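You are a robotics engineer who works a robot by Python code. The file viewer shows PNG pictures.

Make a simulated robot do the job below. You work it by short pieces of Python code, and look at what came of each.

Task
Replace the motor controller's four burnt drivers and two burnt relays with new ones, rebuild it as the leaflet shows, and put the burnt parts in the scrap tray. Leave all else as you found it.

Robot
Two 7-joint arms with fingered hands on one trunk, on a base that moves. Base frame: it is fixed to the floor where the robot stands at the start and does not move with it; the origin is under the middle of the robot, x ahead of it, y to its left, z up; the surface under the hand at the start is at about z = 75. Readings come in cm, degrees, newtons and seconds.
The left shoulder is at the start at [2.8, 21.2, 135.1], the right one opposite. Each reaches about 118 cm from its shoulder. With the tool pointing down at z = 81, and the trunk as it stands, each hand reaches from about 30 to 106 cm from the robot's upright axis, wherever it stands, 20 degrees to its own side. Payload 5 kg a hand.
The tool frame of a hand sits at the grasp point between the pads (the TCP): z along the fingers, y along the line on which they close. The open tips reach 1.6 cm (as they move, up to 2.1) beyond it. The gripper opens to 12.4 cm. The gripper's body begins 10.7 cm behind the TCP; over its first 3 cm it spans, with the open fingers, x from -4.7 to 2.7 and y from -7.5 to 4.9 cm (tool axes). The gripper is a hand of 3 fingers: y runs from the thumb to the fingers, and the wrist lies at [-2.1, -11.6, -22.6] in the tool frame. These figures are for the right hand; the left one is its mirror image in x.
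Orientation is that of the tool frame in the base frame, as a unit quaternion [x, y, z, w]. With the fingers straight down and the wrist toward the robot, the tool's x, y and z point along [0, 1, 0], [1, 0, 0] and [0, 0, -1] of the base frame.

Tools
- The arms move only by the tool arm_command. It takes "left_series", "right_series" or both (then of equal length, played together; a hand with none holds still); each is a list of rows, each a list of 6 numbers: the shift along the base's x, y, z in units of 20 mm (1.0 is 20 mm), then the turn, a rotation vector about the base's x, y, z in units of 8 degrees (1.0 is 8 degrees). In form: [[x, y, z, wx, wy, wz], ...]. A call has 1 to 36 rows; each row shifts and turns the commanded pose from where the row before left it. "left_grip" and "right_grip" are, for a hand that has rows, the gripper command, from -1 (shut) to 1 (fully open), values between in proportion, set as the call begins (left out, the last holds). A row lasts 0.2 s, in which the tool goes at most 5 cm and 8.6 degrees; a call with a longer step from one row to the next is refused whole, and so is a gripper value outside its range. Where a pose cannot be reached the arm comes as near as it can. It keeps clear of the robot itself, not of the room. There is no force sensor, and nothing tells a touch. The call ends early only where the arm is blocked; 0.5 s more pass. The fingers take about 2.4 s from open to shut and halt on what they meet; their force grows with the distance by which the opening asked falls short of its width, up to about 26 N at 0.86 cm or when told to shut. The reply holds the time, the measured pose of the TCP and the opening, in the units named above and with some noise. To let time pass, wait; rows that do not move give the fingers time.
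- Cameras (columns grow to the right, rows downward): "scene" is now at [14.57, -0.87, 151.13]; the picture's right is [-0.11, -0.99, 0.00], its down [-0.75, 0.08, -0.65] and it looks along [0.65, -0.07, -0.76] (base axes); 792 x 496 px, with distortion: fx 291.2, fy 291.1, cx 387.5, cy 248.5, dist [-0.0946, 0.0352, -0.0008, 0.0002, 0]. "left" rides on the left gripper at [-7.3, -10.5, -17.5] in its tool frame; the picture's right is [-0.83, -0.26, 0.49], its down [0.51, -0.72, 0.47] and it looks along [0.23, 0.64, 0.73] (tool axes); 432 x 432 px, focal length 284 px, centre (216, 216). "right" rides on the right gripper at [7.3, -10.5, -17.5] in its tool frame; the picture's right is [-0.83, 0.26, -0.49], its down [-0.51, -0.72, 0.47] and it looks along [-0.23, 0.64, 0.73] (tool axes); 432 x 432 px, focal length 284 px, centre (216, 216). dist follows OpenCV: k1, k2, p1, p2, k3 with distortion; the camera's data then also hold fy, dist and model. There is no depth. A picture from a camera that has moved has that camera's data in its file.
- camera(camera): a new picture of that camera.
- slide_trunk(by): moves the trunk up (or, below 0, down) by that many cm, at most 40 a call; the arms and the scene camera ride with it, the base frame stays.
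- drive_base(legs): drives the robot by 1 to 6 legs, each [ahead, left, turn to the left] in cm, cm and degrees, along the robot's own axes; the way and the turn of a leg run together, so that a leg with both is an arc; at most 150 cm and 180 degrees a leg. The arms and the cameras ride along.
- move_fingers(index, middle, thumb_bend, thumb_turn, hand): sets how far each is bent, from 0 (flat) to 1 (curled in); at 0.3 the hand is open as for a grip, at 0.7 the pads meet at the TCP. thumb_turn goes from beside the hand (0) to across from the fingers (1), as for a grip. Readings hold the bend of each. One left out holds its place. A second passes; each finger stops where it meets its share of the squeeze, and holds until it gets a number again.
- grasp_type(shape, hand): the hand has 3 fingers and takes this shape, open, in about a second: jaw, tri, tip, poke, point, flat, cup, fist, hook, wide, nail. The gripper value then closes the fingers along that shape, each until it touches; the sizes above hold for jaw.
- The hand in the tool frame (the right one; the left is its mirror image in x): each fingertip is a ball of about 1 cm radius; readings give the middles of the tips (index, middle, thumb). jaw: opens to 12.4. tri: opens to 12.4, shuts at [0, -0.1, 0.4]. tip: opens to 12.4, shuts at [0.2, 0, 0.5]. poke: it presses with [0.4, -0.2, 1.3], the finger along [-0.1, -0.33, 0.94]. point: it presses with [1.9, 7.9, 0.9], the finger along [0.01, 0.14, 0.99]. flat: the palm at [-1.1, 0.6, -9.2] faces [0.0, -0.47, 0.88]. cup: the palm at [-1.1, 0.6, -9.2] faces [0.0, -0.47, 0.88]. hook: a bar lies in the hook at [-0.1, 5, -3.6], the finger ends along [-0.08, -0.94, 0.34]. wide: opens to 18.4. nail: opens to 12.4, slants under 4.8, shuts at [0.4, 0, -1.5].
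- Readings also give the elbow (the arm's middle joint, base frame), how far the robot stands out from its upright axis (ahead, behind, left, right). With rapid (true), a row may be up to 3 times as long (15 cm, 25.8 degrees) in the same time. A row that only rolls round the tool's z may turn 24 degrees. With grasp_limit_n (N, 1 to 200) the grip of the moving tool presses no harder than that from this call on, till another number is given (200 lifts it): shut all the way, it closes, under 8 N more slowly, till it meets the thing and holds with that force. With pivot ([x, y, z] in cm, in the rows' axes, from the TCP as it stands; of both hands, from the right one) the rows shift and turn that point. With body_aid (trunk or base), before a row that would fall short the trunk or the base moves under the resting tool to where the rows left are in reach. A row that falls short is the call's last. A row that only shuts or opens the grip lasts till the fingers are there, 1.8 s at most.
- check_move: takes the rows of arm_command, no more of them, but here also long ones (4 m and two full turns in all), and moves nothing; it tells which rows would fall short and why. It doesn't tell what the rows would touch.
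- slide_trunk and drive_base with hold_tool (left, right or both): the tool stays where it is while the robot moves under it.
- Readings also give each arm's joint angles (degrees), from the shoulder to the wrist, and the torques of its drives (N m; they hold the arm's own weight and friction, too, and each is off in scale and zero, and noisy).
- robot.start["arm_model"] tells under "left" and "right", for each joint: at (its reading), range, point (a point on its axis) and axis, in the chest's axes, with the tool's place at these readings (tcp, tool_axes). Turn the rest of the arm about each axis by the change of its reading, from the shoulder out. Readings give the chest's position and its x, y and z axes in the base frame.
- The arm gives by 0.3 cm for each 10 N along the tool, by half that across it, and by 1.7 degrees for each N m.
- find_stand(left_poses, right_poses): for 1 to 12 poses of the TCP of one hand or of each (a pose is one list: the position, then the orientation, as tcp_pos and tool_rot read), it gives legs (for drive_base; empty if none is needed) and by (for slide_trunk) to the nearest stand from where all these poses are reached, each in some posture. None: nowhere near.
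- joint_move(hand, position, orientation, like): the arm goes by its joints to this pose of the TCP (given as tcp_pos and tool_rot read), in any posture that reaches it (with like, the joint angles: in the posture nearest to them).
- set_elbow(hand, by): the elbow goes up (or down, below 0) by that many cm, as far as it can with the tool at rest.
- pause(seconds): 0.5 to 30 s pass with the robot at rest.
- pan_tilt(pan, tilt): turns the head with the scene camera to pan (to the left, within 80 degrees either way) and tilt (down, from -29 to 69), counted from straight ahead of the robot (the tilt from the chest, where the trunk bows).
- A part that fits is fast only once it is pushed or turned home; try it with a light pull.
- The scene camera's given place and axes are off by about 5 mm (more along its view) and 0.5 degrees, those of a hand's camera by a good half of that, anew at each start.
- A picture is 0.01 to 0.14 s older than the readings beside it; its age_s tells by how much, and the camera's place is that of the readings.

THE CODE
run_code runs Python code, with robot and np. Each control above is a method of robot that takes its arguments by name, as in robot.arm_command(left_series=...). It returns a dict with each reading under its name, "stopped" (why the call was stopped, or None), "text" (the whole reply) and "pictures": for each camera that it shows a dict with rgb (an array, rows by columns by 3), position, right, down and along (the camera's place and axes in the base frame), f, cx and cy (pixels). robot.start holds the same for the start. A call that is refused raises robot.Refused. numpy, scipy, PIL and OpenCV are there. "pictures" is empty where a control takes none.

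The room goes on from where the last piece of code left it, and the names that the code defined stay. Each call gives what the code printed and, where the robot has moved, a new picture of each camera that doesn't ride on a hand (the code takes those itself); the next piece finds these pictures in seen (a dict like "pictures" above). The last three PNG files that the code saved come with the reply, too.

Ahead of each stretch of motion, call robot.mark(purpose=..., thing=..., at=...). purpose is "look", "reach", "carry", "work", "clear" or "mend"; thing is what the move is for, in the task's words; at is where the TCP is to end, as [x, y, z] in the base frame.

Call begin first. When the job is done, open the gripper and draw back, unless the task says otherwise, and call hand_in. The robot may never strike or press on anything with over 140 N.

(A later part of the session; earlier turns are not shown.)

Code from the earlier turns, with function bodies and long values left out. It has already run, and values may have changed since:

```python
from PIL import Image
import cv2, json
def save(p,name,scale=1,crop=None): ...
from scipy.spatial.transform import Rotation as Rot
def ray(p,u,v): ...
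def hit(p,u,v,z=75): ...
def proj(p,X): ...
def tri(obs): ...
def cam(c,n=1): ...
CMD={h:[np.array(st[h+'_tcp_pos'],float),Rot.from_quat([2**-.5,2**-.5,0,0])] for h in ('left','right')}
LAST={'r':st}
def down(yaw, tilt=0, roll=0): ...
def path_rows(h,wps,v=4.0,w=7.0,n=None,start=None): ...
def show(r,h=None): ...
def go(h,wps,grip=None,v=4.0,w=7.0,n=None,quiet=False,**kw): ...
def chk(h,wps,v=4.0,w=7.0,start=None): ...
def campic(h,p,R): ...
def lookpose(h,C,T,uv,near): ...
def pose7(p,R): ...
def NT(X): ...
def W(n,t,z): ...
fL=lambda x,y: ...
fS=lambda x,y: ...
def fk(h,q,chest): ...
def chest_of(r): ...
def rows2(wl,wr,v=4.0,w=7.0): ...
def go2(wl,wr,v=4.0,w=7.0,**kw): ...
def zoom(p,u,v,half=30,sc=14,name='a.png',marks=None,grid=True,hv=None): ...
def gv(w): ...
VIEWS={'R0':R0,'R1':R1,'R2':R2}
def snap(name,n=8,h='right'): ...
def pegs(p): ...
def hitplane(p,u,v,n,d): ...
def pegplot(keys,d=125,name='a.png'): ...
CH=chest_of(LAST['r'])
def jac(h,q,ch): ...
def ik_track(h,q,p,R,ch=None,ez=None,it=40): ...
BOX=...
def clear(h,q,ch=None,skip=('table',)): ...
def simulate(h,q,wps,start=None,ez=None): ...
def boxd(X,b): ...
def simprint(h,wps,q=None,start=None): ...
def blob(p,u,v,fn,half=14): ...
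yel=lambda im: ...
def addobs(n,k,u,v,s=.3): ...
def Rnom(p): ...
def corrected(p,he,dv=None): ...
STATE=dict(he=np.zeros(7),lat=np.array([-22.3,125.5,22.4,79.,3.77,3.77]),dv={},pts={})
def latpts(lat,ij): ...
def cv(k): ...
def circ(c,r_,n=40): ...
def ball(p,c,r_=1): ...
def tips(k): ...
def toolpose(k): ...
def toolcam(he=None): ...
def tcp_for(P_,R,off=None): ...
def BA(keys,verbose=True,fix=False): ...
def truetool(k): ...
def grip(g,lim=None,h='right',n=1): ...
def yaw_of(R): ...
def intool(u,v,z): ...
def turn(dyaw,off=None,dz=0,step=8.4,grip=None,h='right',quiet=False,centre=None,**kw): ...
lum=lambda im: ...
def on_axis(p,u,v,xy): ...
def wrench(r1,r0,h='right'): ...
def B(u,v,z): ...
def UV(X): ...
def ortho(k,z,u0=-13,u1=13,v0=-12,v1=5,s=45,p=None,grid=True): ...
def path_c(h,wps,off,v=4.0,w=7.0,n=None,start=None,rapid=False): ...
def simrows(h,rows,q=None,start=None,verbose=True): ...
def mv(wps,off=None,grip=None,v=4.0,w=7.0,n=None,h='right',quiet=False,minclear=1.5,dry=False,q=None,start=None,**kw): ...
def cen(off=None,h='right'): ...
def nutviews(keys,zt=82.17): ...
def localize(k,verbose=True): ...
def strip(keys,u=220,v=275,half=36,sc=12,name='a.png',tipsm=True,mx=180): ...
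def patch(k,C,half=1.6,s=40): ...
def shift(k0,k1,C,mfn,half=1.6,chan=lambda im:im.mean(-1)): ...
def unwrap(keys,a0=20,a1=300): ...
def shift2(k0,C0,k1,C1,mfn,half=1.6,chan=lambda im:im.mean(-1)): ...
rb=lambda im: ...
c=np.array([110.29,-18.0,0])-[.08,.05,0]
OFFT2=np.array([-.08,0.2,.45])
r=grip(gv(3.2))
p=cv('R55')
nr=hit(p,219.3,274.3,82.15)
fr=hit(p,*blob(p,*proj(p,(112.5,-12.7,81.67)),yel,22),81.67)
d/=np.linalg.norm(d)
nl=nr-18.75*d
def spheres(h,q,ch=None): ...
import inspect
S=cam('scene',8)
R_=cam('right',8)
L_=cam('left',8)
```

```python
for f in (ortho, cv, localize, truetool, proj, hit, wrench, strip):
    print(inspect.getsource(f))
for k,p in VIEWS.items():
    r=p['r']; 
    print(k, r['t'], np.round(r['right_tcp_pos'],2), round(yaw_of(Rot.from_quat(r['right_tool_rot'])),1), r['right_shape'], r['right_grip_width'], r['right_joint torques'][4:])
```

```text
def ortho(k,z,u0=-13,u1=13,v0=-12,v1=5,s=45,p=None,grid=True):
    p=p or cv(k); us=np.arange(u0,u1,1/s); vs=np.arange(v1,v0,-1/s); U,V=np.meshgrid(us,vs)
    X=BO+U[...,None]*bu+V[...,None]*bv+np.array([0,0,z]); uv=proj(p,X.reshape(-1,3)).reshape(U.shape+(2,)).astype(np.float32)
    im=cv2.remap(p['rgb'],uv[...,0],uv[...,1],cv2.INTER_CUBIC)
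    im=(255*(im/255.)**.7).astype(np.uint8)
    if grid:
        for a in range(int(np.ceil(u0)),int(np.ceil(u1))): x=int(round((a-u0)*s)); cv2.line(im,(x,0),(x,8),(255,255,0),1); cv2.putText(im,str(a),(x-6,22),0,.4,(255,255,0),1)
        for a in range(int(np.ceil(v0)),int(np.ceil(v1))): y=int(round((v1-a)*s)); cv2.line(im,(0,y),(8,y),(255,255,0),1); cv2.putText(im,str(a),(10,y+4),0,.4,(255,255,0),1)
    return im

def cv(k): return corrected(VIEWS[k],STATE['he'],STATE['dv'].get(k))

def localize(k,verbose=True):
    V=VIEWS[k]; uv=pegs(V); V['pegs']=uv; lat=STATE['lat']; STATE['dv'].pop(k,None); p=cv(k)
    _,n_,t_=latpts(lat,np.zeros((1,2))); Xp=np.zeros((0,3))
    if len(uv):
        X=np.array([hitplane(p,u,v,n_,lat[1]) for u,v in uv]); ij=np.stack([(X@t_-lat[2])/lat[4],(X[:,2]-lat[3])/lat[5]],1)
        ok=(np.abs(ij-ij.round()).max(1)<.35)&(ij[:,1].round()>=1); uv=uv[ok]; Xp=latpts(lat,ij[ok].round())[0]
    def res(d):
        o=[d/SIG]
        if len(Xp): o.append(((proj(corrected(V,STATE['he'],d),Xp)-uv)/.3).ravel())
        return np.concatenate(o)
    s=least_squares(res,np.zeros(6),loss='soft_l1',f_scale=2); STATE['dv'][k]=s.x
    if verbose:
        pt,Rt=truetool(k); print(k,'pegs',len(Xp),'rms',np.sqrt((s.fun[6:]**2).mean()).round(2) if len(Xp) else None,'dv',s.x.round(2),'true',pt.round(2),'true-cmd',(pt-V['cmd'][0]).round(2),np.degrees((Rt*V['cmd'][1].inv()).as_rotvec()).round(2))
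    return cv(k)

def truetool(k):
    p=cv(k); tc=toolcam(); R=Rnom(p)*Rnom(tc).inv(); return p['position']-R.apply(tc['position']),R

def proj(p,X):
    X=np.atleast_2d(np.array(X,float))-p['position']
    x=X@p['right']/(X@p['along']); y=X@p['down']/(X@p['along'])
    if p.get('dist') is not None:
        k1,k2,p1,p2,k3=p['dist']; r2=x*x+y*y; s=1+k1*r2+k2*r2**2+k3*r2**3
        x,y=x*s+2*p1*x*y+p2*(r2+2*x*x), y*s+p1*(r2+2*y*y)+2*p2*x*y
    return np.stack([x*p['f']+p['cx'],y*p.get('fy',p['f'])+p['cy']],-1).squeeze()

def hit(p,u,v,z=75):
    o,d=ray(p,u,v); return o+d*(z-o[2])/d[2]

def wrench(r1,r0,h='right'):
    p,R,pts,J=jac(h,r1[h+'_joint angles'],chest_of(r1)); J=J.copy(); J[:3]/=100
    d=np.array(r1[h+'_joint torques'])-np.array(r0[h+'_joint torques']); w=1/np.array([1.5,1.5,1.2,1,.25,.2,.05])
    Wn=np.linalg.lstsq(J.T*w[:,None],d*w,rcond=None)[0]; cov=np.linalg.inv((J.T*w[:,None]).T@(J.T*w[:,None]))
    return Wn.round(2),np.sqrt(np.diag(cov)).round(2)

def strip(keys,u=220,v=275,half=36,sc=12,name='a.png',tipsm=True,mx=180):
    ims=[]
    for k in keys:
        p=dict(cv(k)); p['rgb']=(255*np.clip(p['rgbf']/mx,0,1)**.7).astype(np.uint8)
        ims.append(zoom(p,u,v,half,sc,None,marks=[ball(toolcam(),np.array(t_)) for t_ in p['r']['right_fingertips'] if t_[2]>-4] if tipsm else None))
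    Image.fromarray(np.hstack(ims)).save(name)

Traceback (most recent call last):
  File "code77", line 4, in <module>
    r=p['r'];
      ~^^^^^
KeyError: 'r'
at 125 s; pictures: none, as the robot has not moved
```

```python
for k,p in VIEWS.items():
    r=p.get('r')
    if r is None: print(k,'-'); continue
    print(k, r['t'], np.round(r['right_tcp_pos'],2), round(yaw_of(Rot.from_quat(r['right_tool_rot'])),1), r['right_shape'], r['right_grip_width'], r['right_joint torques'][4:])
```

```text
R0 -
R1 -
R2 -
R3 18.5 [106.12 -14.94  90.18] -24.9 nail 4.2 [-0.16, 0.71, 0.3]
R4 24.4 [111.4  -17.69  85.54] -99.8 nail 4.13 [-0.99, -0.76, 0.31]
R5 26.0 [110.69 -17.48  81.04] -99.9 nail 3.59 [-0.97, -0.98, 0.28]
R6 28.2 [110.88 -17.55  80.58] -99.9 nail 2.2 [-0.58, -0.85, 0.23]
R7 30.8 [110.98 -17.68  80.54] -40.2 nail 1.96 [-0.97, -1.28, 0.09]
R8 34.0 [111.45 -17.4   80.74] 64.6 nail 1.62 [-0.59, 0.31, -0.06]
R9 36.1 [111.34 -17.93  80.86] 64.9 nail 3.94 [1.27, -0.05, 0.27]
R10 39.2 [110.82 -17.81  80.49] -79.8 nail 3.43 [-0.74, -0.04, 0.4]
R11 40.9 [110.82 -17.7   80.22] -79.7 nail 2.57 [-1.05, -0.3, 0.4]
R12 42.3 [110.84 -17.74  80.56] -79.8 nail 2.18 [-1.16, -0.61, 0.3]
R13 45.7 [110.73 -17.83  80.3 ] -80.0 nail 2.38 [-0.73, 0.01, 0.31]
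R14 46.9 [111.05 -17.83  80.13] -55.8 nail 1.89 [-1.24, -0.44, 0.39]
R15 47.7 [111.   -17.71  80.33] -51.0 nail 1.66 [-0.58, -1.47, 0.16]
R16 48.9 [111.26 -17.46  80.17] -45.9 nail 1.04 [-1.48, -3.51, -0.06]
R17 50.4 [110.89 -17.85  80.23] -45.8 nail 3.96 [-1.14, -0.35, 0.35]
R18 54.6 [110.5  -17.97  84.59] -85.0 tri 3.59 [-1.18, -0.63, 0.31]
R19 56.1 [110.52 -17.71  82.46] -75.9 tri 2.92 [-0.58, -0.49, 0.19]
R20 57.6 [110.21 -17.82  82.44] -76.0 tri 1.36 [-0.63, 1.25, 0.53]
R21 59.1 [110.07 -18.06  82.48] -46.2 tri 0.63 [-1.22, 2.12, 0.71]
R22 60.6 [110.48 -17.92  82.3 ] -45.8 tri 3.08 [-0.93, 0.0, 0.29]
R23 62.1 [110.47 -17.9   82.31] -45.8 tri 1.83 [-1.37, 0.24, 0.49]
R24 62.8 [110.34 -17.95  82.63] -45.8 tri 1.4 [-2.51, 0.86, 0.5]
R25 64.6 [110.43 -18.13  82.4 ] -23.7 tri 1.4 [0.36, 0.61, 0.43]
R26 65.4 [110.34 -18.17  82.38] -16.0 tri 1.16 [-0.01, 0.83, 0.39]
R27 66.1 [110.39 -18.18  82.41] -8.6 tri 1.02 [0.78, 0.93, 0.51]
R28 68.5 [110.55 -18.18  82.37] 66.8 tri 0.89 [1.54, -1.95, 0.6]
R29 69.1 [110.54 -18.22  82.69] 66.8 tri 0.88 [1.67, -1.58, 0.53]
R30 71.1 [110.54 -18.31  83.19] 66.6 tri 3.08 [1.52, -0.45, 0.29]
R31 74.4 [110.59 -17.84  82.39] -70.0 tri 3.13 [-0.85, -0.64, 0.33]
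R32 75.9 [110.48 -17.76  82.51] -69.6 tri 1.21 [-1.03, -0.84, 0.38]
R33 76.7 [110.42 -17.8   83.51] -69.7 tri 1.06 [-0.81, -0.23, 0.23]
R34 78.8 [110.46 -17.87  82.44] -69.7 tri 3.03 [-0.62, -0.54, 0.29]
R35 80.7 [110.2  -17.82  82.36] -69.7 tri 1.46 [-1.03, 0.92, 0.51]
R36 82.9 [110.34 -18.16  82.75] -2.9 tri 1.16 [-0.34, 1.04, 0.61]
R37 86.5 [110.49 -18.23  83.29] 67.0 tri 3.08 [1.48, -0.4, 0.44]
R38 89.9 [110.65 -17.84  82.36] -69.7 tri 3.21 [-0.72, -0.56, 0.29]
R39 92.1 [110.5  -18.04  82.43] -69.7 tri 1.37 [0.57, 0.65, 0.24]
R40 92.8 [110.57 -18.05  82.91] -69.6 tri 1.17 [-0.92, -0.23, 0.42]
R41 93.4 [110.56 -17.93  83.25] -69.6 tri 1.1 [-0.77, -0.41, 0.39]
R42 99.6 [110.47 -18.12  82.32] 30.0 tri 1.23 [0.83, -0.1, 0.51]
R43 100.4 [110.43 -18.25  82.39] 30.0 tri 1.0 [1.04, 0.15, 0.4]
R44 101.0 [110.31 -18.21  82.3 ] 30.1 tri 0.8 [2.29, 1.41, 0.72]
T0 101.7 [110.35 -18.39  82.33] 29.9 tri 0.77 [1.42, 0.99, 0.47]
T1 102.3 [110.37 -18.38  82.32] 33.8 tri 0.76 [1.53, 0.51, 0.47]
T2 102.8 [110.39 -18.39  82.32] 37.8 tri 0.76 [1.86, 0.25, 0.44]
T3 103.4 [110.31 -18.46  82.39] 41.9 tri 0.75 [1.98, 0.0, 0.38]
T4 104.0 [110.5  -18.49  82.33] 46.0 tri 0.68 [2.39, -0.65, 0.65]
T5 104.5 [110.53 -18.5   82.33] 49.9 tri 0.67 [2.12, -0.6, 0.72]
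T6 105.1 [110.65 -18.47  82.3 ] 54.1 tri 0.64 [2.34, -1.26, 0.51]
R45 106.9 [110.39 -18.5   82.4 ] 73.9 tri 0.34 [4.24, -1.19, 0.62]
R46 107.5 [110.41 -18.53  82.9 ] 73.9 tri 0.35 [4.4, -0.81, 0.54]
R47 111.4 [110.42 -18.3   83.29] 67.2 tri 3.19 [1.62, -0.49, 0.35]
R48 114.0 [110.23 -18.12  82.38] 67.2 tri 1.5 [0.91, -0.33, 0.18]
R49 114.8 [110.07 -18.13  82.48] 51.3 tri 1.42 [1.95, 0.14, 0.47]
R50 116.6 [110.31 -18.01  83.25] 0.8 tri 1.08 [0.45, 0.27, 0.36]
R51 118.4 [110.22 -17.9   83.03] 1.0 tri 3.08 [-0.08, 0.85, 0.33]
R52 119.3 [109.92 -17.93  82.45] 1.1 tri 3.08 [0.07, 0.15, 0.32]
R53 122.0 [110.17 -17.81  82.35] -28.9 tri 1.12 [-1.3, -0.42, 0.21]
R54 123.6 [110.31 -17.81  82.37] -70.2 tri 0.99 [-0.62, -2.06, -0.12]
R55 124.9 [110.12 -17.8   82.35] -70.1 tri 3.1 [-0.82, -0.48, 0.18]
at 125 s; pictures: none, as the robot has not moved
```

```python
def top(k,c,z,half=2.0,s=60,p=None,gam=.7,mx=200):
    p=p or cv(k); xs=np.arange(-half,half,1/s); U,V=np.meshgrid(xs,xs)
    X=np.stack([c[0]-V,c[1]-U,np.full_like(U,z)],-1); uv=proj(p,X.reshape(-1,3)).reshape(U.shape+(2,)).astype(np.float32)
    im=cv2.remap(p.get('rgbf',p['rgb']).astype(np.float32),uv[...,0],uv[...,1],cv2.INTER_CUBIC)
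    im=(255*np.clip(im/mx,0,1)**gam).astype(np.uint8); cv2.putText(im,str(k),(4,16),0,.55,(255,255,0),1); return im
ks=['R3','R4','R9','R10','R17','R18','R22','R30','R31','R34','R37','R38','R42','T0','T1','T2','T3','T4','T5','T6','R45','R47','R51','R55']
ims=[top(k,[110.5,-18.0],82.15,2.3,56) for k in ks]
Image.fromarray(np.vstack([np.hstack(ims[i:i+6]) for i in range(0,24,6)])).save('a.png')
```

```text
at 125 s; pictures: a.png
```

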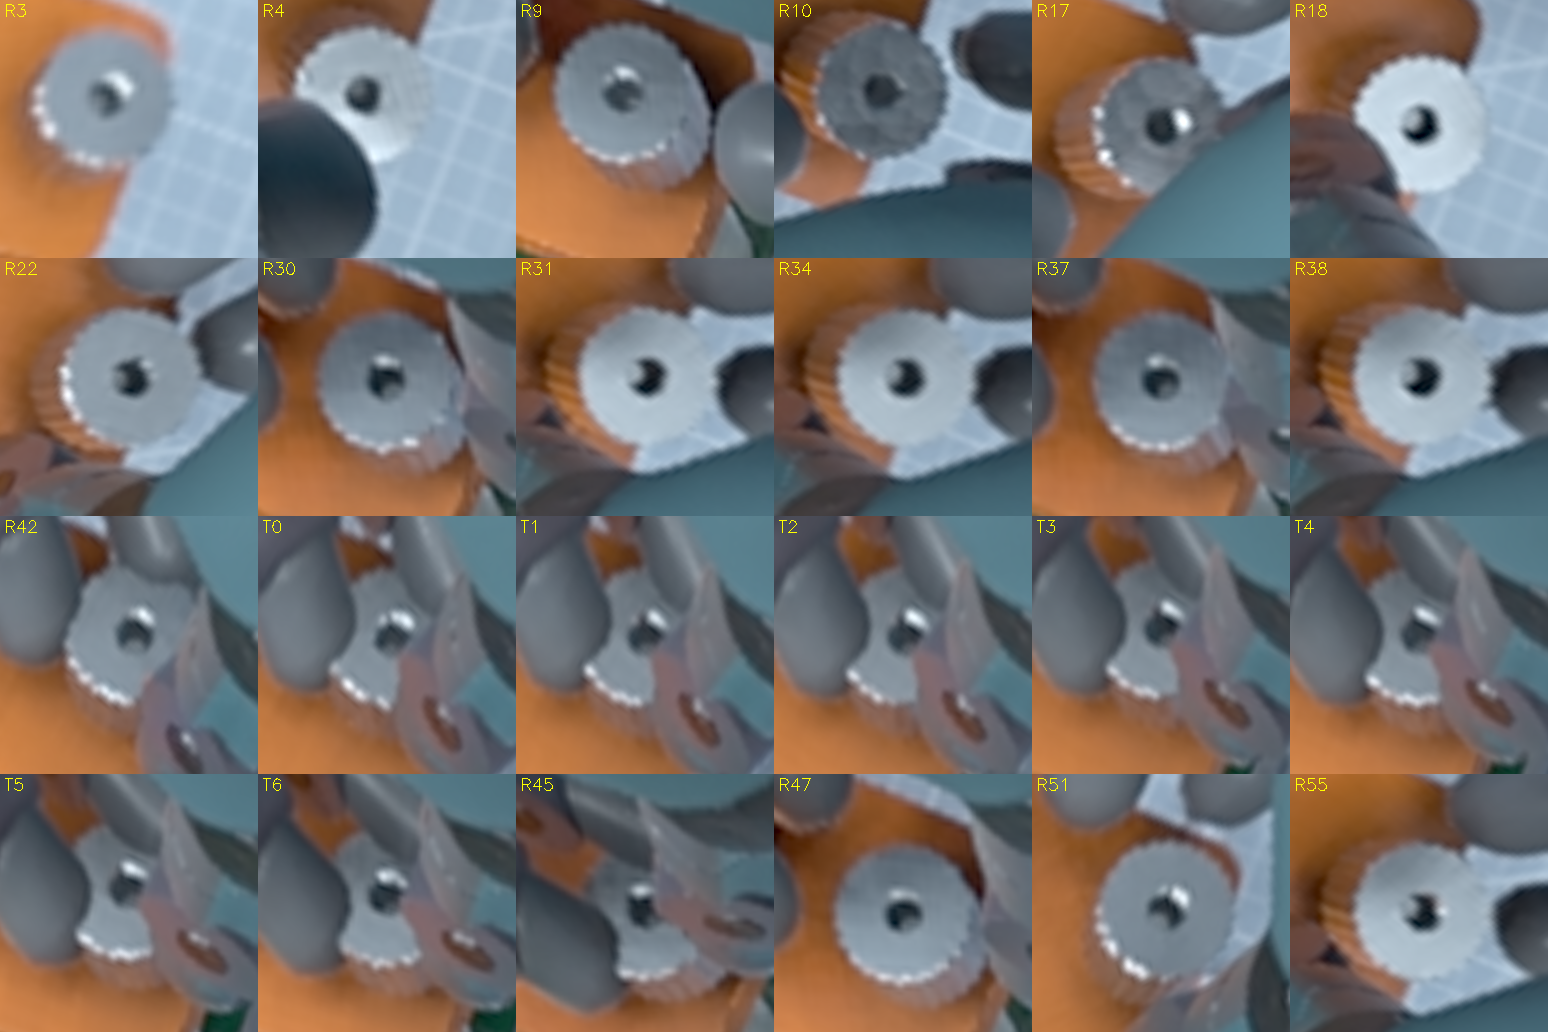

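```python
from scipy.ndimage import map_coordinates, gaussian_filter1d
def polar(k,c,z=82.15,r0=.8,r1=1.6,nr=48,na=720):
    p=cv(k); rs=np.linspace(r0,r1,nr); a=np.arange(na)*2*np.pi/na; A,Rr=np.meshgrid(a,rs)
    X=np.stack([c[0]+Rr*np.cos(A),c[1]+Rr*np.sin(A),np.full_like(A,z)],-1); uv=proj(p,X.reshape(-1,3)).reshape(A.shape+(2,)).astype(np.float32)
    return cv2.remap(p.get('rgbf',p['rgb']).astype(np.float32),uv[...,0],uv[...,1],cv2.INTER_CUBIC)
# centres read from the mosaic (px in a 258 tile, 56 px/cm)
cpx={'R4':(105,95),'R9':(110,94),'R10':(107,91),'R17':(128,126),'R18':(131,125),'R22':(132,120),'R30':(128,122),'R31':(131,119),'R34':(131,120),'R37':(129,121),'R38':(131,119),'R47':(129,141),'R51':(134,138),'R55':(131,139)}
ims=[];PC={}
for k,(a,b) in cpx.items():
    c=np.array([110.5-(b/56-2.3),-18-(a/56-2.3)]); PC[k]=c
    im=polar(k,c,na=1440,nr=64); im=(255*np.clip(im/200,0,1)**.7).astype(np.uint8); cv2.putText(im,k,(4,16),0,.55,(255,255,0),1)
    for x in range(0,1440,120): cv2.line(im,(x,0),(x,63),(255,0,255),1)
    ims.append(im)
Image.fromarray(np.vstack(ims)).save('a.png')
```

```text
at 125 s; pictures: a.png
```

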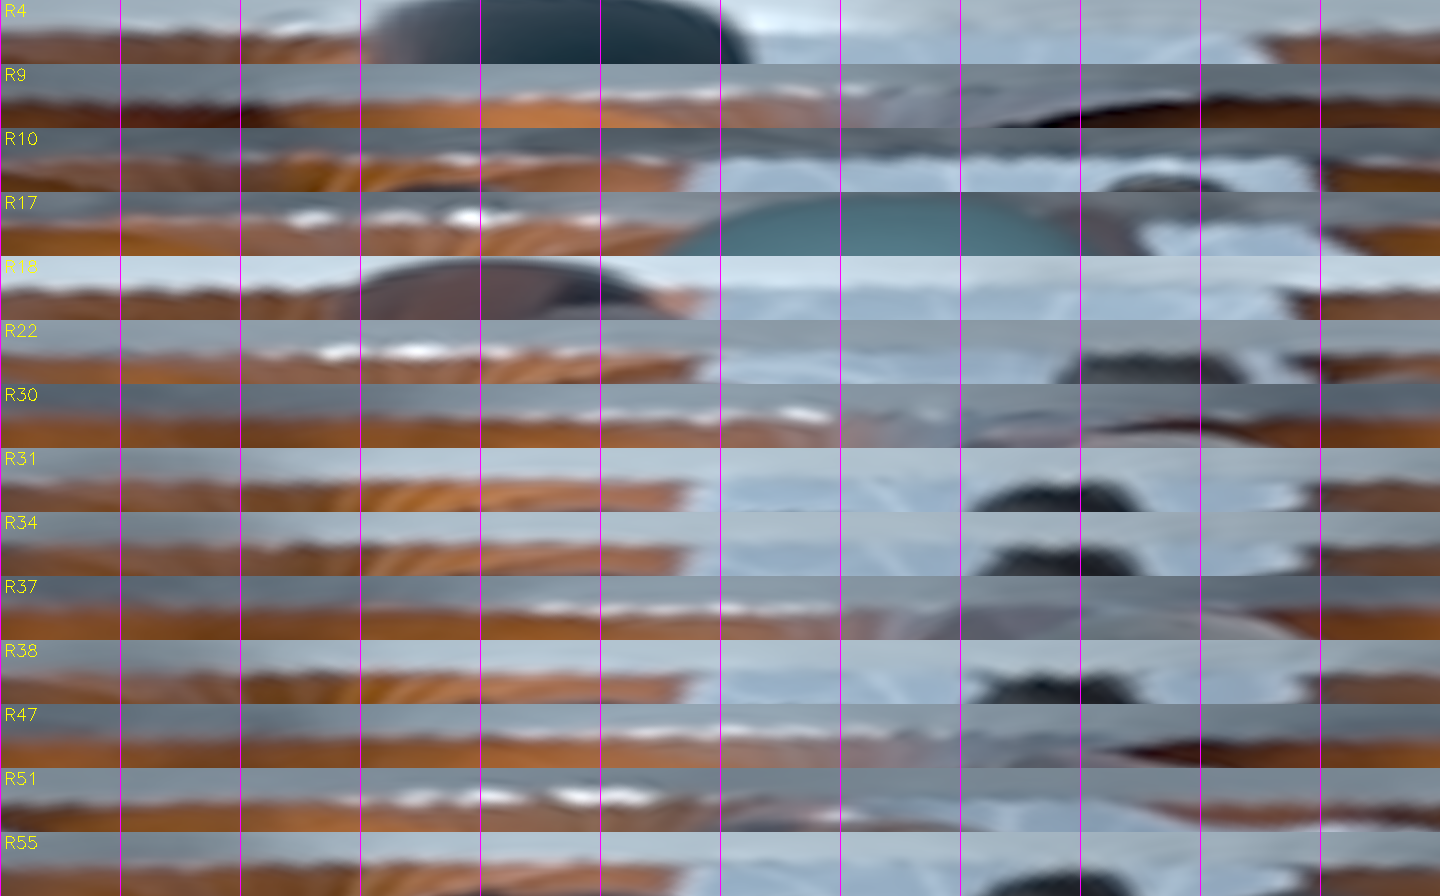

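```python
def toothphase(k,rng,c=None):
    im=polar(k,PC[k] if c is None else c,r0=1.0,r1=1.45,nr=24,na=720)
    a=np.arange(720)*.5; out=[]
    for (a0,a1,fn) in rng:
        g=fn(im).mean(0); idx=(np.arange(int(a0*2),int(a1*2)))%720
        s=g[idx]; s=s-gaussian_filter1d(s,14,mode='nearest'); w=np.hanning(len(s)+20)[10:-10]
        best=[]
        for N in (20,22,24,26,28):
            z=(s*w*np.exp(-1j*N*np.radians(np.arange(int(a0*2),int(a1*2))*.5))).sum()/w.sum(); best.append(z)
        z=best[2]; out.append((np.round(np.abs(best),2).tolist(),round((-np.degrees(np.angle(z))/24)%15,1)))
    return out
bl=lambda im: im[...,2]
for k in PC:
    print(k,toothphase(k,[(-25,65,bl)]))
```

```text
R4 [([0.73, 1.45, 1.48, 0.85, 0.19], np.float64(8.7))]
R9 [([0.32, 0.75, 1.2, 1.25, 0.86], np.float64(13.8))]
R10 [([0.73, 0.49, 0.3, 0.5, 0.39], np.float64(11.5))]
R17 [([0.58, 0.59, 0.49, 0.26, 0.18], np.float64(1.2))]
R18 [([1.42, 2.63, 2.95, 2.17, 1.0], np.float64(14.5))]
R22 [([0.22, 0.33, 0.59, 0.41, 0.12], np.float64(6.2))]
R30 [([0.22, 0.23, 0.24, 0.19, 0.19], np.float64(10.9))]
R31 [([0.46, 1.04, 1.23, 0.86, 0.3], np.float64(10.8))]
R34 [([0.12, 0.53, 0.71, 0.51, 0.15], np.float64(8.8))]
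R37 [([0.12, 0.46, 0.61, 0.49, 0.23], np.float64(13.0))]
R38 [([0.4, 0.48, 0.73, 0.68, 0.34], np.float64(13.2))]
R47 [([0.09, 0.11, 0.3, 0.36, 0.26], np.float64(9.3))]
R51 [([0.34, 0.84, 1.22, 1.21, 0.86], np.float64(10.5))]
R55 [([0.34, 0.65, 0.72, 0.43, 0.04], np.float64(2.3))]
at 125 s; pictures: none, as the robot has not moved
```

```python
print(nr,nl,cen(OFFT2))
print(BOX)
for y in (-15,):
    mv([(np.r_[nr[:2],84.3],None),(np.r_[nl[:2],84.3],down(y))],off=OFFT2,dry=True)
```

```text
[110.3544866  -18.00990878  82.15      ] [117.77854174  -0.79230427  82.15      ] [110.18 -18.05  81.8 ]
{'book': ((77.5, 36.2, 75), (93, 40, 98.2)), 'cab1': ((76, 42.5, 75), (90, 52.5, 84.2)), 'cab2': ((-0.3, -0.3, 75), (15, 10, 90.8), (array([113.14207104,  12.0702842 ,   0.        ]), array([ 0.77540319, -0.63146647,  0.        ]), array([0.63146647, 0.77540319, 0.        ]))), 'green': ((78, -22, 75), (97, -17.5, 100)), 'ferns': ((50.5, -20, 75), (70, -17, 100.5)), 'wall': ((124.5, -80, 75), (140, 150, 200)), 'table': ((36, -80, 60), (130, 150, 75)), 'cab3': ((58, 76, 75), (73, 86, 91))}
sim rows 10 min clear (3.6, 'cab2', 21) at 9 ikerr 0.0 limit margin [105.  61.  86.  62. 134.  23.  75.] end q [ 65.  38. -61.  78.  30. -63.  56.] elbow [ 70.4   5.9 111.7]
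at 125 s; pictures: none, as the robot has not moved
```

```python
robot.mark(purpose='reach',thing='left knurled nut',at=tcp_for([nl[0],nl[1],81.8],down(-15),OFFT2).round(1).tolist())
r=mv([(np.r_[nr[:2],84.3],None),(np.r_[nl[:2],84.3],down(-15))],off=OFFT2)
p=snap('R56'); localize('R56'); save(p,'r.png',2)
Image.fromarray(top('R56',nl,82.15,3,100)).save('a.png')
```

```text
sim rows 10 min clear (3.6, 'cab2', 21) at 9 ikerr 0.0 limit margin [105.  61.  86.  62. 134.  23.  75.] end q [ 65.  38. -61.  78.  30. -63.  56.] elbow [ 70.4   5.9 111.7]
right t 127.4 tcp [117.69, -0.63, 84.67] err [ 0.08  0.03 -0.08] [-0.3  0.2  0. ] w 3.16 elbow [67.65, -21.37, 111.77] q [65.0, 38.1, -61.5, 78.1, 30.5, -63.5, 56.5]
   tips [1.21, 2.66, 0.55] [-0.08, -2.76, 0.3] tq [34.85, 11.58, 17.27, 7.49, -0.72, 0.36, 0.32]
R56 pegs 20 rms 0.89 dv [ 0.05  0.05 -0.1  -0.19  0.13 -0.03] true [117.61  -0.69  84.66] true-cmd [ 0.   -0.03 -0.09] [-0.49  0.31 -0.  ]
at 127 s; pictures: scene, r.png, a.png
```

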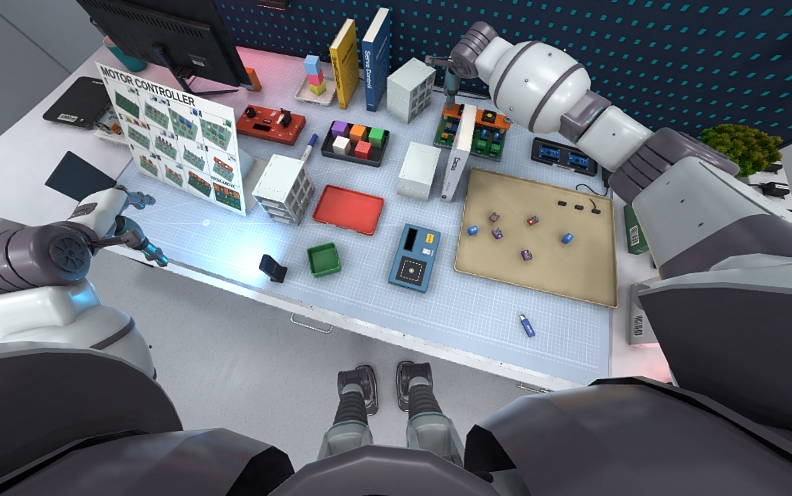

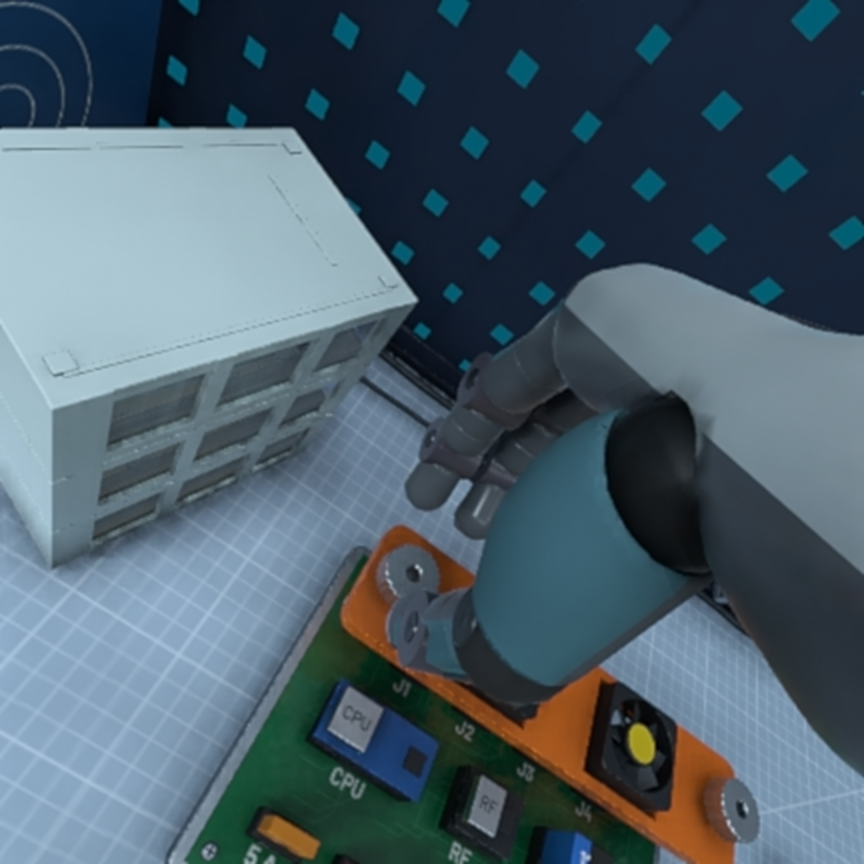

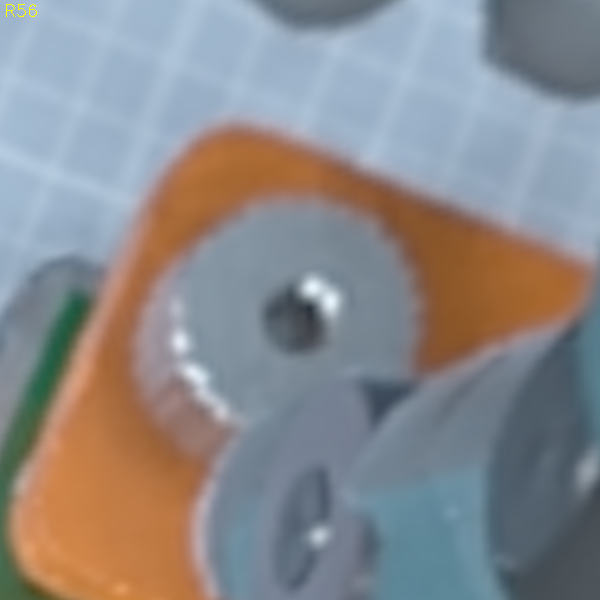

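```python
nl=np.array([117.62,-0.78,82.15])
r=mv([([117.56,-0.80,81.8],down(-15))],off=OFFT2,v=1.3)
p=snap('R57'); localize('R57')
pt,Rt=truetool('R57'); print('pinch centre true',pt+Rt.apply(OFFT2)); print([ (pt+Rt.apply(t_)).round(2) for t_ in r['right_fingertips']])
Image.fromarray(np.hstack([top('R57',nl,82.15,3,100),top('R56',[110.35,-18.0],82.15,3,100)])).save('a.png')
```

```text
sim rows 2 min clear (2.0, 'book', 0) at 1 ikerr 0.0 limit margin [106.  61.  85.  67. 134.  53. 115.] end q [ 64.  38. -62.  77.  29. -61.  57.] elbow [ 70.    6.2 110.9]
right t 128.3 tcp [117.36, -0.52, 82.38] err [-0.03  0.15  0.13] [-0.2 -0.1  0. ] w 3.19 elbow [67.22, -20.79, 110.99] q [63.5, 37.3, -61.5, 76.5, 29.0, -61.5, 57.0]
   tips [1.21, 2.66, 0.55] [-0.08, -2.76, 0.3] tq [33.06, 10.76, 15.52, 7.48, -0.16, -0.01, 0.4]
R57 pegs 17 rms 0.85 dv [-0.16 -0.1  -0.04 -0.18  0.09 -0.11] true [117.38  -0.64  82.34] true-cmd [-0.01  0.03  0.09] [-0.29  0.12 -0.09]
pinch centre true [117.54989681  -0.77263389  81.89527208]
[array([120.26,  -0.17,  81.79]), array([119.57,  -2.52,  81.83]), array([114.69,  -0.  ,  82.05])]
at 128 s; pictures: scene, a.png
```

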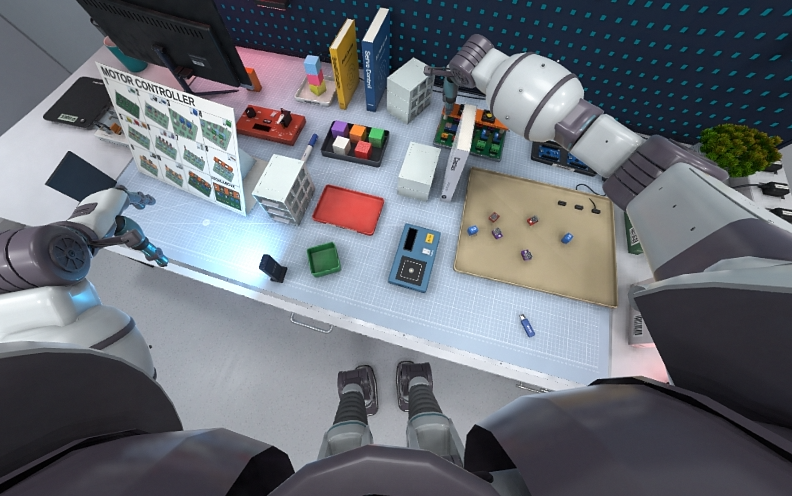

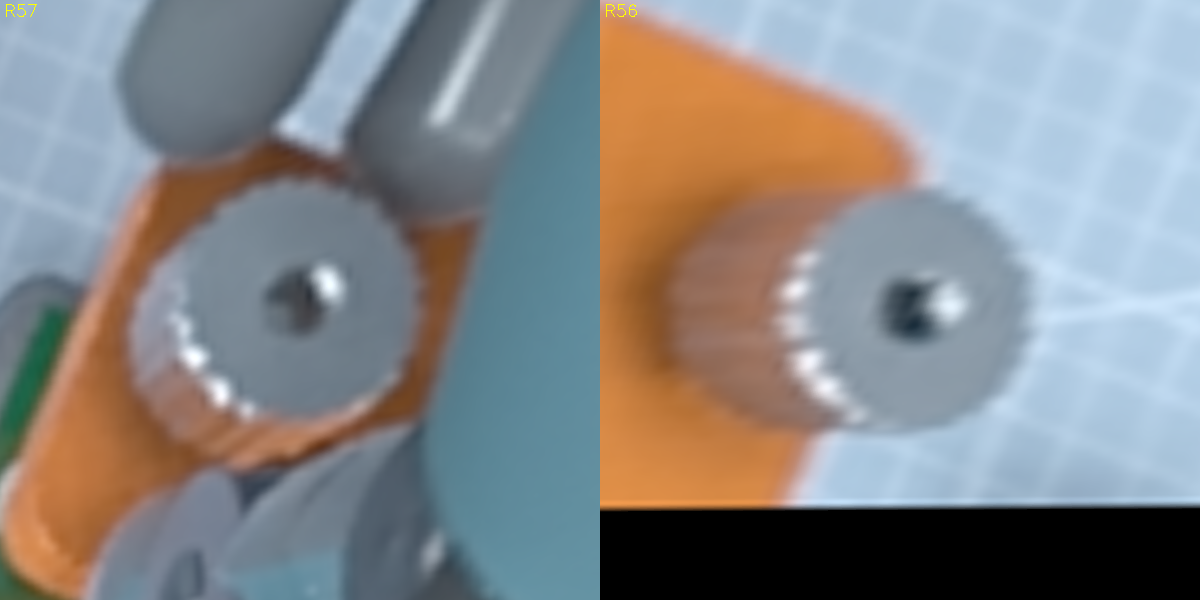

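```python
robot.mark(purpose='work',thing='left knurled nut',at=CMD['right'][0].round(1).tolist())
r0=LAST['r']
r=grip(-1,18); snap('L0'); print(r['right_joint torques'])
for i in (1,2,3):
    r=turn(-8,OFFT2); snap('L%d'%i); print(wrench(r,r0)[0])
ims=[]
for k in ['R57','L0','L1','L2','L3']:
    localize(k); ims.append(top(k,nl,82.15,2.2,70))
Image.fromarray(np.hstack(ims)).save('a.png')
strip(['L0','L1','L2','L3'],220,275,24,8,'b.png',tipsm=False)
```

```text
grip 129.4 2.0 [[1.24, 2.55, 0.54], [-1.21, 2.23, 0.53], [-0.05, -1.96, 0.4]] [117.48, -0.55, 82.45] None
[31.95, 13.35, 14.56, 5.01, -0.66, -0.45, 0.15]
right t 130.1 tcp [117.21, -0.61, 82.37] err [-0.2   0.04  0.12] [0.2 0.5 0.2] w 1.43 elbow [67.76, -19.71, 110.08] q [63.2, 35.7, -60.3, 76.2, 26.1, -66.9, 64.0]
   tips [1.23, 2.22, 0.46] [-0.25, -1.83, 0.5] tq [33.41, 11.58, 15.08, 4.2, -1.68, 0.55, 0.45]
[10.71 -0.76 -6.5  -0.81  0.14 -0.35]
right t 130.8 tcp [117.17, -0.56, 82.35] err [-0.26  0.07  0.1 ] [ 0.2  0.6 -0. ] w 1.39 elbow [68.38, -18.62, 110.36] q [63.7, 34.3, -60.5, 75.7, 23.6, -72.2, 71.6]
   tips [1.34, 1.93, 0.48] [-0.29, -1.47, 0.41] tq [34.84, 10.71, 15.81, 5.3, -1.72, 0.57, 0.57]
[10.2   0.6  -4.11 -1.13  0.27 -0.6 ]
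right t 131.4 tcp [117.33, -0.33, 82.33] err [-0.12  0.28  0.08] [0.2 0.4 0.2] w 1.34 elbow [69.04, -16.92, 109.31] q [63.6, 32.3, -59.5, 74.3, 21.1, -77.1, 77.8]
   tips [1.34, 1.95, 0.41] [-0.55, -1.44, 0.31] tq [36.71, 11.78, 16.63, 5.78, -2.22, 0.73, 0.62]
[ 9.54 -0.41 -1.8  -1.16 -0.01 -0.5 ]
R57 pegs 17 rms 0.85 dv [-0.16 -0.1  -0.04 -0.18  0.09 -0.11] true [117.38  -0.64  82.34] true-cmd [-0.01  0.03  0.09] [-0.29  0.12 -0.09]
L0 pegs 17 rms 0.86 dv [-0.04 -0.04 -0.03 -0.16  0.05  0.01] true [117.31  -0.48  82.43] true-cmd [-0.07  0.19  0.18] [-0.11  0.26 -0.04]
L1 pegs 17 rms 0.81 dv [-0.15 -0.07 -0.02  0.03  0.04  0.06] true [117.17  -0.6   82.5 ] true-cmd [-0.23  0.05  0.25] [0.24 0.55 0.19]
L2 pegs 20 rms 0.82 dv [-0.15  0.02 -0.08 -0.07  0.18  0.3 ] true [117.14  -0.55  82.43] true-cmd [-0.29  0.07  0.18] [0.18 0.69 0.21]
L3 pegs 24 rms 0.78 dv [-0.17 -0.08 -0.04  0.03 -0.07  0.47] true [117.24  -0.47  82.47] true-cmd [-0.22  0.14  0.22] [0.33 0.36 0.71]
zoom origin 196 251 scale 8
zoom origin 196 251 scale 8
zoom origin 196 251 scale 8
zoom origin 196 251 scale 8
at 131 s; pictures: scene, a.png, b.png
```

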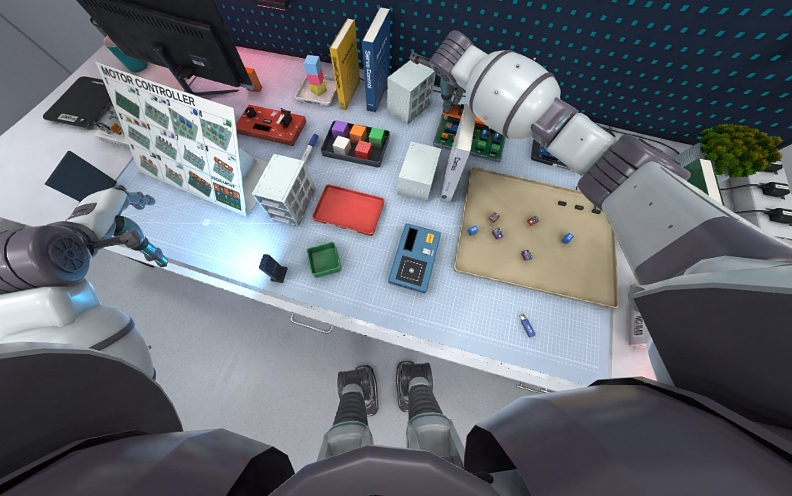

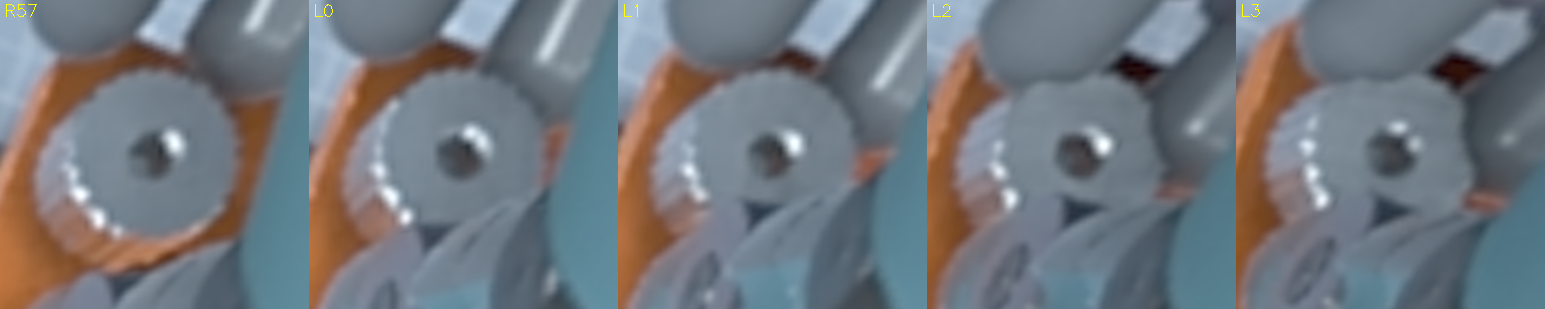

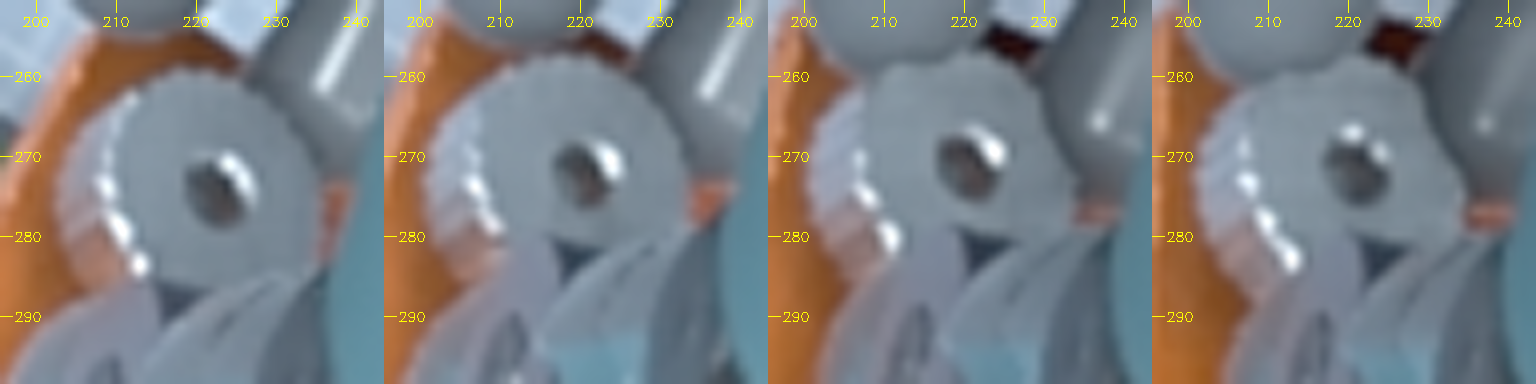

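```python
def nutcentre(k,c0,z=82.15):
    # centre of the hole on the top plane, by the darkest/brightest disc of r=.36
    s=80; im=top(k,c0,z,1.0,s,gam=1,mx=255).astype(np.float32)[...,1]; im[:20,:60]=np.median(im)
    med=np.median(im); d=np.minimum(np.abs(im-med),25)
    yy,xx=np.mgrid[-40:41,-40:41]; rr=np.hypot(xx,yy)/s; K=((rr<.36)/ (rr<.36).sum()-((rr>=.36)&(rr<.5))/((rr>=.36)&(rr<.5)).sum()).astype(np.float32)
    f=cv2.filter2D(d,-1,K); f[:35]=0; f[-35:]=0; f[:,:35]=0; f[:,-35:]=0; b,a=np.unravel_index(f.argmax(),f.shape)
    return np.array([c0[0]-(b/s-1),c0[1]-(a/s-1)])
def polarstack(keys,c0,name,a0=60,a1=240,z=82.15):
    ims=[]
    for k in keys:
        if k not in STATE['dv']: localize(k,False)
        c=nutcentre(k,c0,z); im=polar(k,c,z,r0=.9,r1=1.9,na=2880,nr=70)[:,a0*8:a1*8]; im=np.ascontiguousarray((255*np.clip(im/230,0,1)**.8).astype(np.uint8))
        cv2.putText(im,'%s %.0f'%(k,yaw_of(Rot.from_quat(VIEWS[k]['r']['right_tool_rot']))),(4,16),0,.55,(255,255,0),1)
        for x in range(0,im.shape[1],120): cv2.line(im,(x,0),(x,6),(255,0,255),1)
        ims.append(im)
    Image.fromarray(np.vstack(ims)).save(name)
polarstack(['R42','R43','R44','T0','T1','T2','T3','T4','T5','T6','R45','R47','R48'],[110.4,-18.15],'a.png')
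polarstack(['R56','R57','L0','L1','L2','L3'],nl,'b.png')
for k in ['R39','R40','R41','R42','R43','R44','T0','T1','T2','T3','T4','T5','T6','R45','R48','R49','R50','R53','R54','L0','L1','L2','L3']:
    r_=VIEWS[k]['r']; print(k,r_['right_fingertips'],r_['right_joint torques'][4:])
```

```text
R39 [[1.3, 1.65, 0.5], [-1.19, 1.32, 0.47], [-0.09, -1.94, 0.21]] [0.57, 0.65, 0.24]
R40 [[1.17, 1.5, 0.52], [-1.22, 1.58, 0.51], [0.04, -1.88, 0.47]] [-0.92, -0.23, 0.42]
R41 [[1.19, 1.44, 0.51], [-1.17, 1.44, 0.54], [0.04, -1.88, 0.47]] [-0.77, -0.41, 0.39]
R42 [[1.26, 1.89, 0.53], [-1.29, 1.52, 0.47], [0.04, -1.83, 0.39]] [0.83, -0.1, 0.51]
R43 [[1.21, 1.56, 0.38], [-1.2, 1.18, 0.4], [-0.11, -1.55, 0.26]] [1.04, 0.15, 0.4]
R44 [[1.25, 1.51, 0.49], [-1.14, 1.3, 0.53], [-0.09, -1.28, 0.32]] [2.29, 1.41, 0.72]
T0 [[1.32, 1.42, 0.53], [-1.39, 0.78, 0.35], [-0.22, -1.24, 0.27]] [1.42, 0.99, 0.47]
T1 [[1.22, 1.5, 0.4], [-1.39, 0.78, 0.35], [-0.22, -1.24, 0.27]] [1.53, 0.51, 0.47]
T2 [[1.22, 1.5, 0.4], [-1.39, 0.78, 0.35], [-0.22, -1.24, 0.27]] [1.86, 0.25, 0.44]
T3 [[1.22, 1.5, 0.4], [-1.39, 0.78, 0.35], [-0.22, -1.24, 0.27]] [1.98, 0.0, 0.38]
T4 [[1.3, 1.4, 0.34], [-1.29, 0.83, 0.39], [-0.2, -1.19, 0.34]] [2.39, -0.65, 0.65]
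T5 [[1.3, 1.47, 0.48], [-1.29, 0.83, 0.39], [-0.2, -1.19, 0.34]] [2.12, -0.6, 0.72]
T6 [[1.29, 1.56, 0.54], [-1.3, 0.74, 0.29], [-0.2, -1.19, 0.34]] [2.34, -1.26, 0.51]
R45 [[1.37, 1.61, 0.55], [-1.31, 0.68, 0.45], [-0.21, -1.09, 0.3]] [4.24, -1.19, 0.62]
R48 [[1.33, 1.54, 0.53], [-1.29, 1.65, 0.5], [0.1, -1.84, 0.35]] [0.91, -0.33, 0.18]
R49 [[1.33, 1.54, 0.53], [-1.29, 1.65, 0.5], [0.02, -1.84, 0.28]] [1.95, 0.14, 0.47]
R50 [[1.08, 1.01, 0.27], [-1.26, 1.45, 0.42], [0.01, -1.01, 0.04]] [0.45, 0.27, 0.36]
R53 [[1.26, 1.16, 0.38], [-1.26, 1.5, 0.38], [0.15, -1.3, 0.24]] [-1.3, -0.42, 0.21]
R54 [[1.26, 1.16, 0.38], [-1.26, 1.5, 0.38], [-0.01, -1.4, 0.27]] [-0.62, -2.06, -0.12]
L0 [[1.24, 2.55, 0.54], [-1.21, 2.23, 0.53], [-0.05, -1.96, 0.4]] [-0.66, -0.45, 0.15]
L1 [[1.23, 2.22, 0.46], [-1.27, 2.05, 0.58], [-0.25, -1.83, 0.5]] [-1.68, 0.55, 0.45]
L2 [[1.34, 1.93, 0.48], [-1.24, 1.88, 0.42], [-0.29, -1.47, 0.41]] [-1.72, 0.57, 0.57]
L3 [[1.34, 1.95, 0.41], [-1.24, 1.88, 0.42], [-0.55, -1.44, 0.31]] [-2.22, 0.73, 0.62]
at 131 s; pictures: a.png, b.png
```

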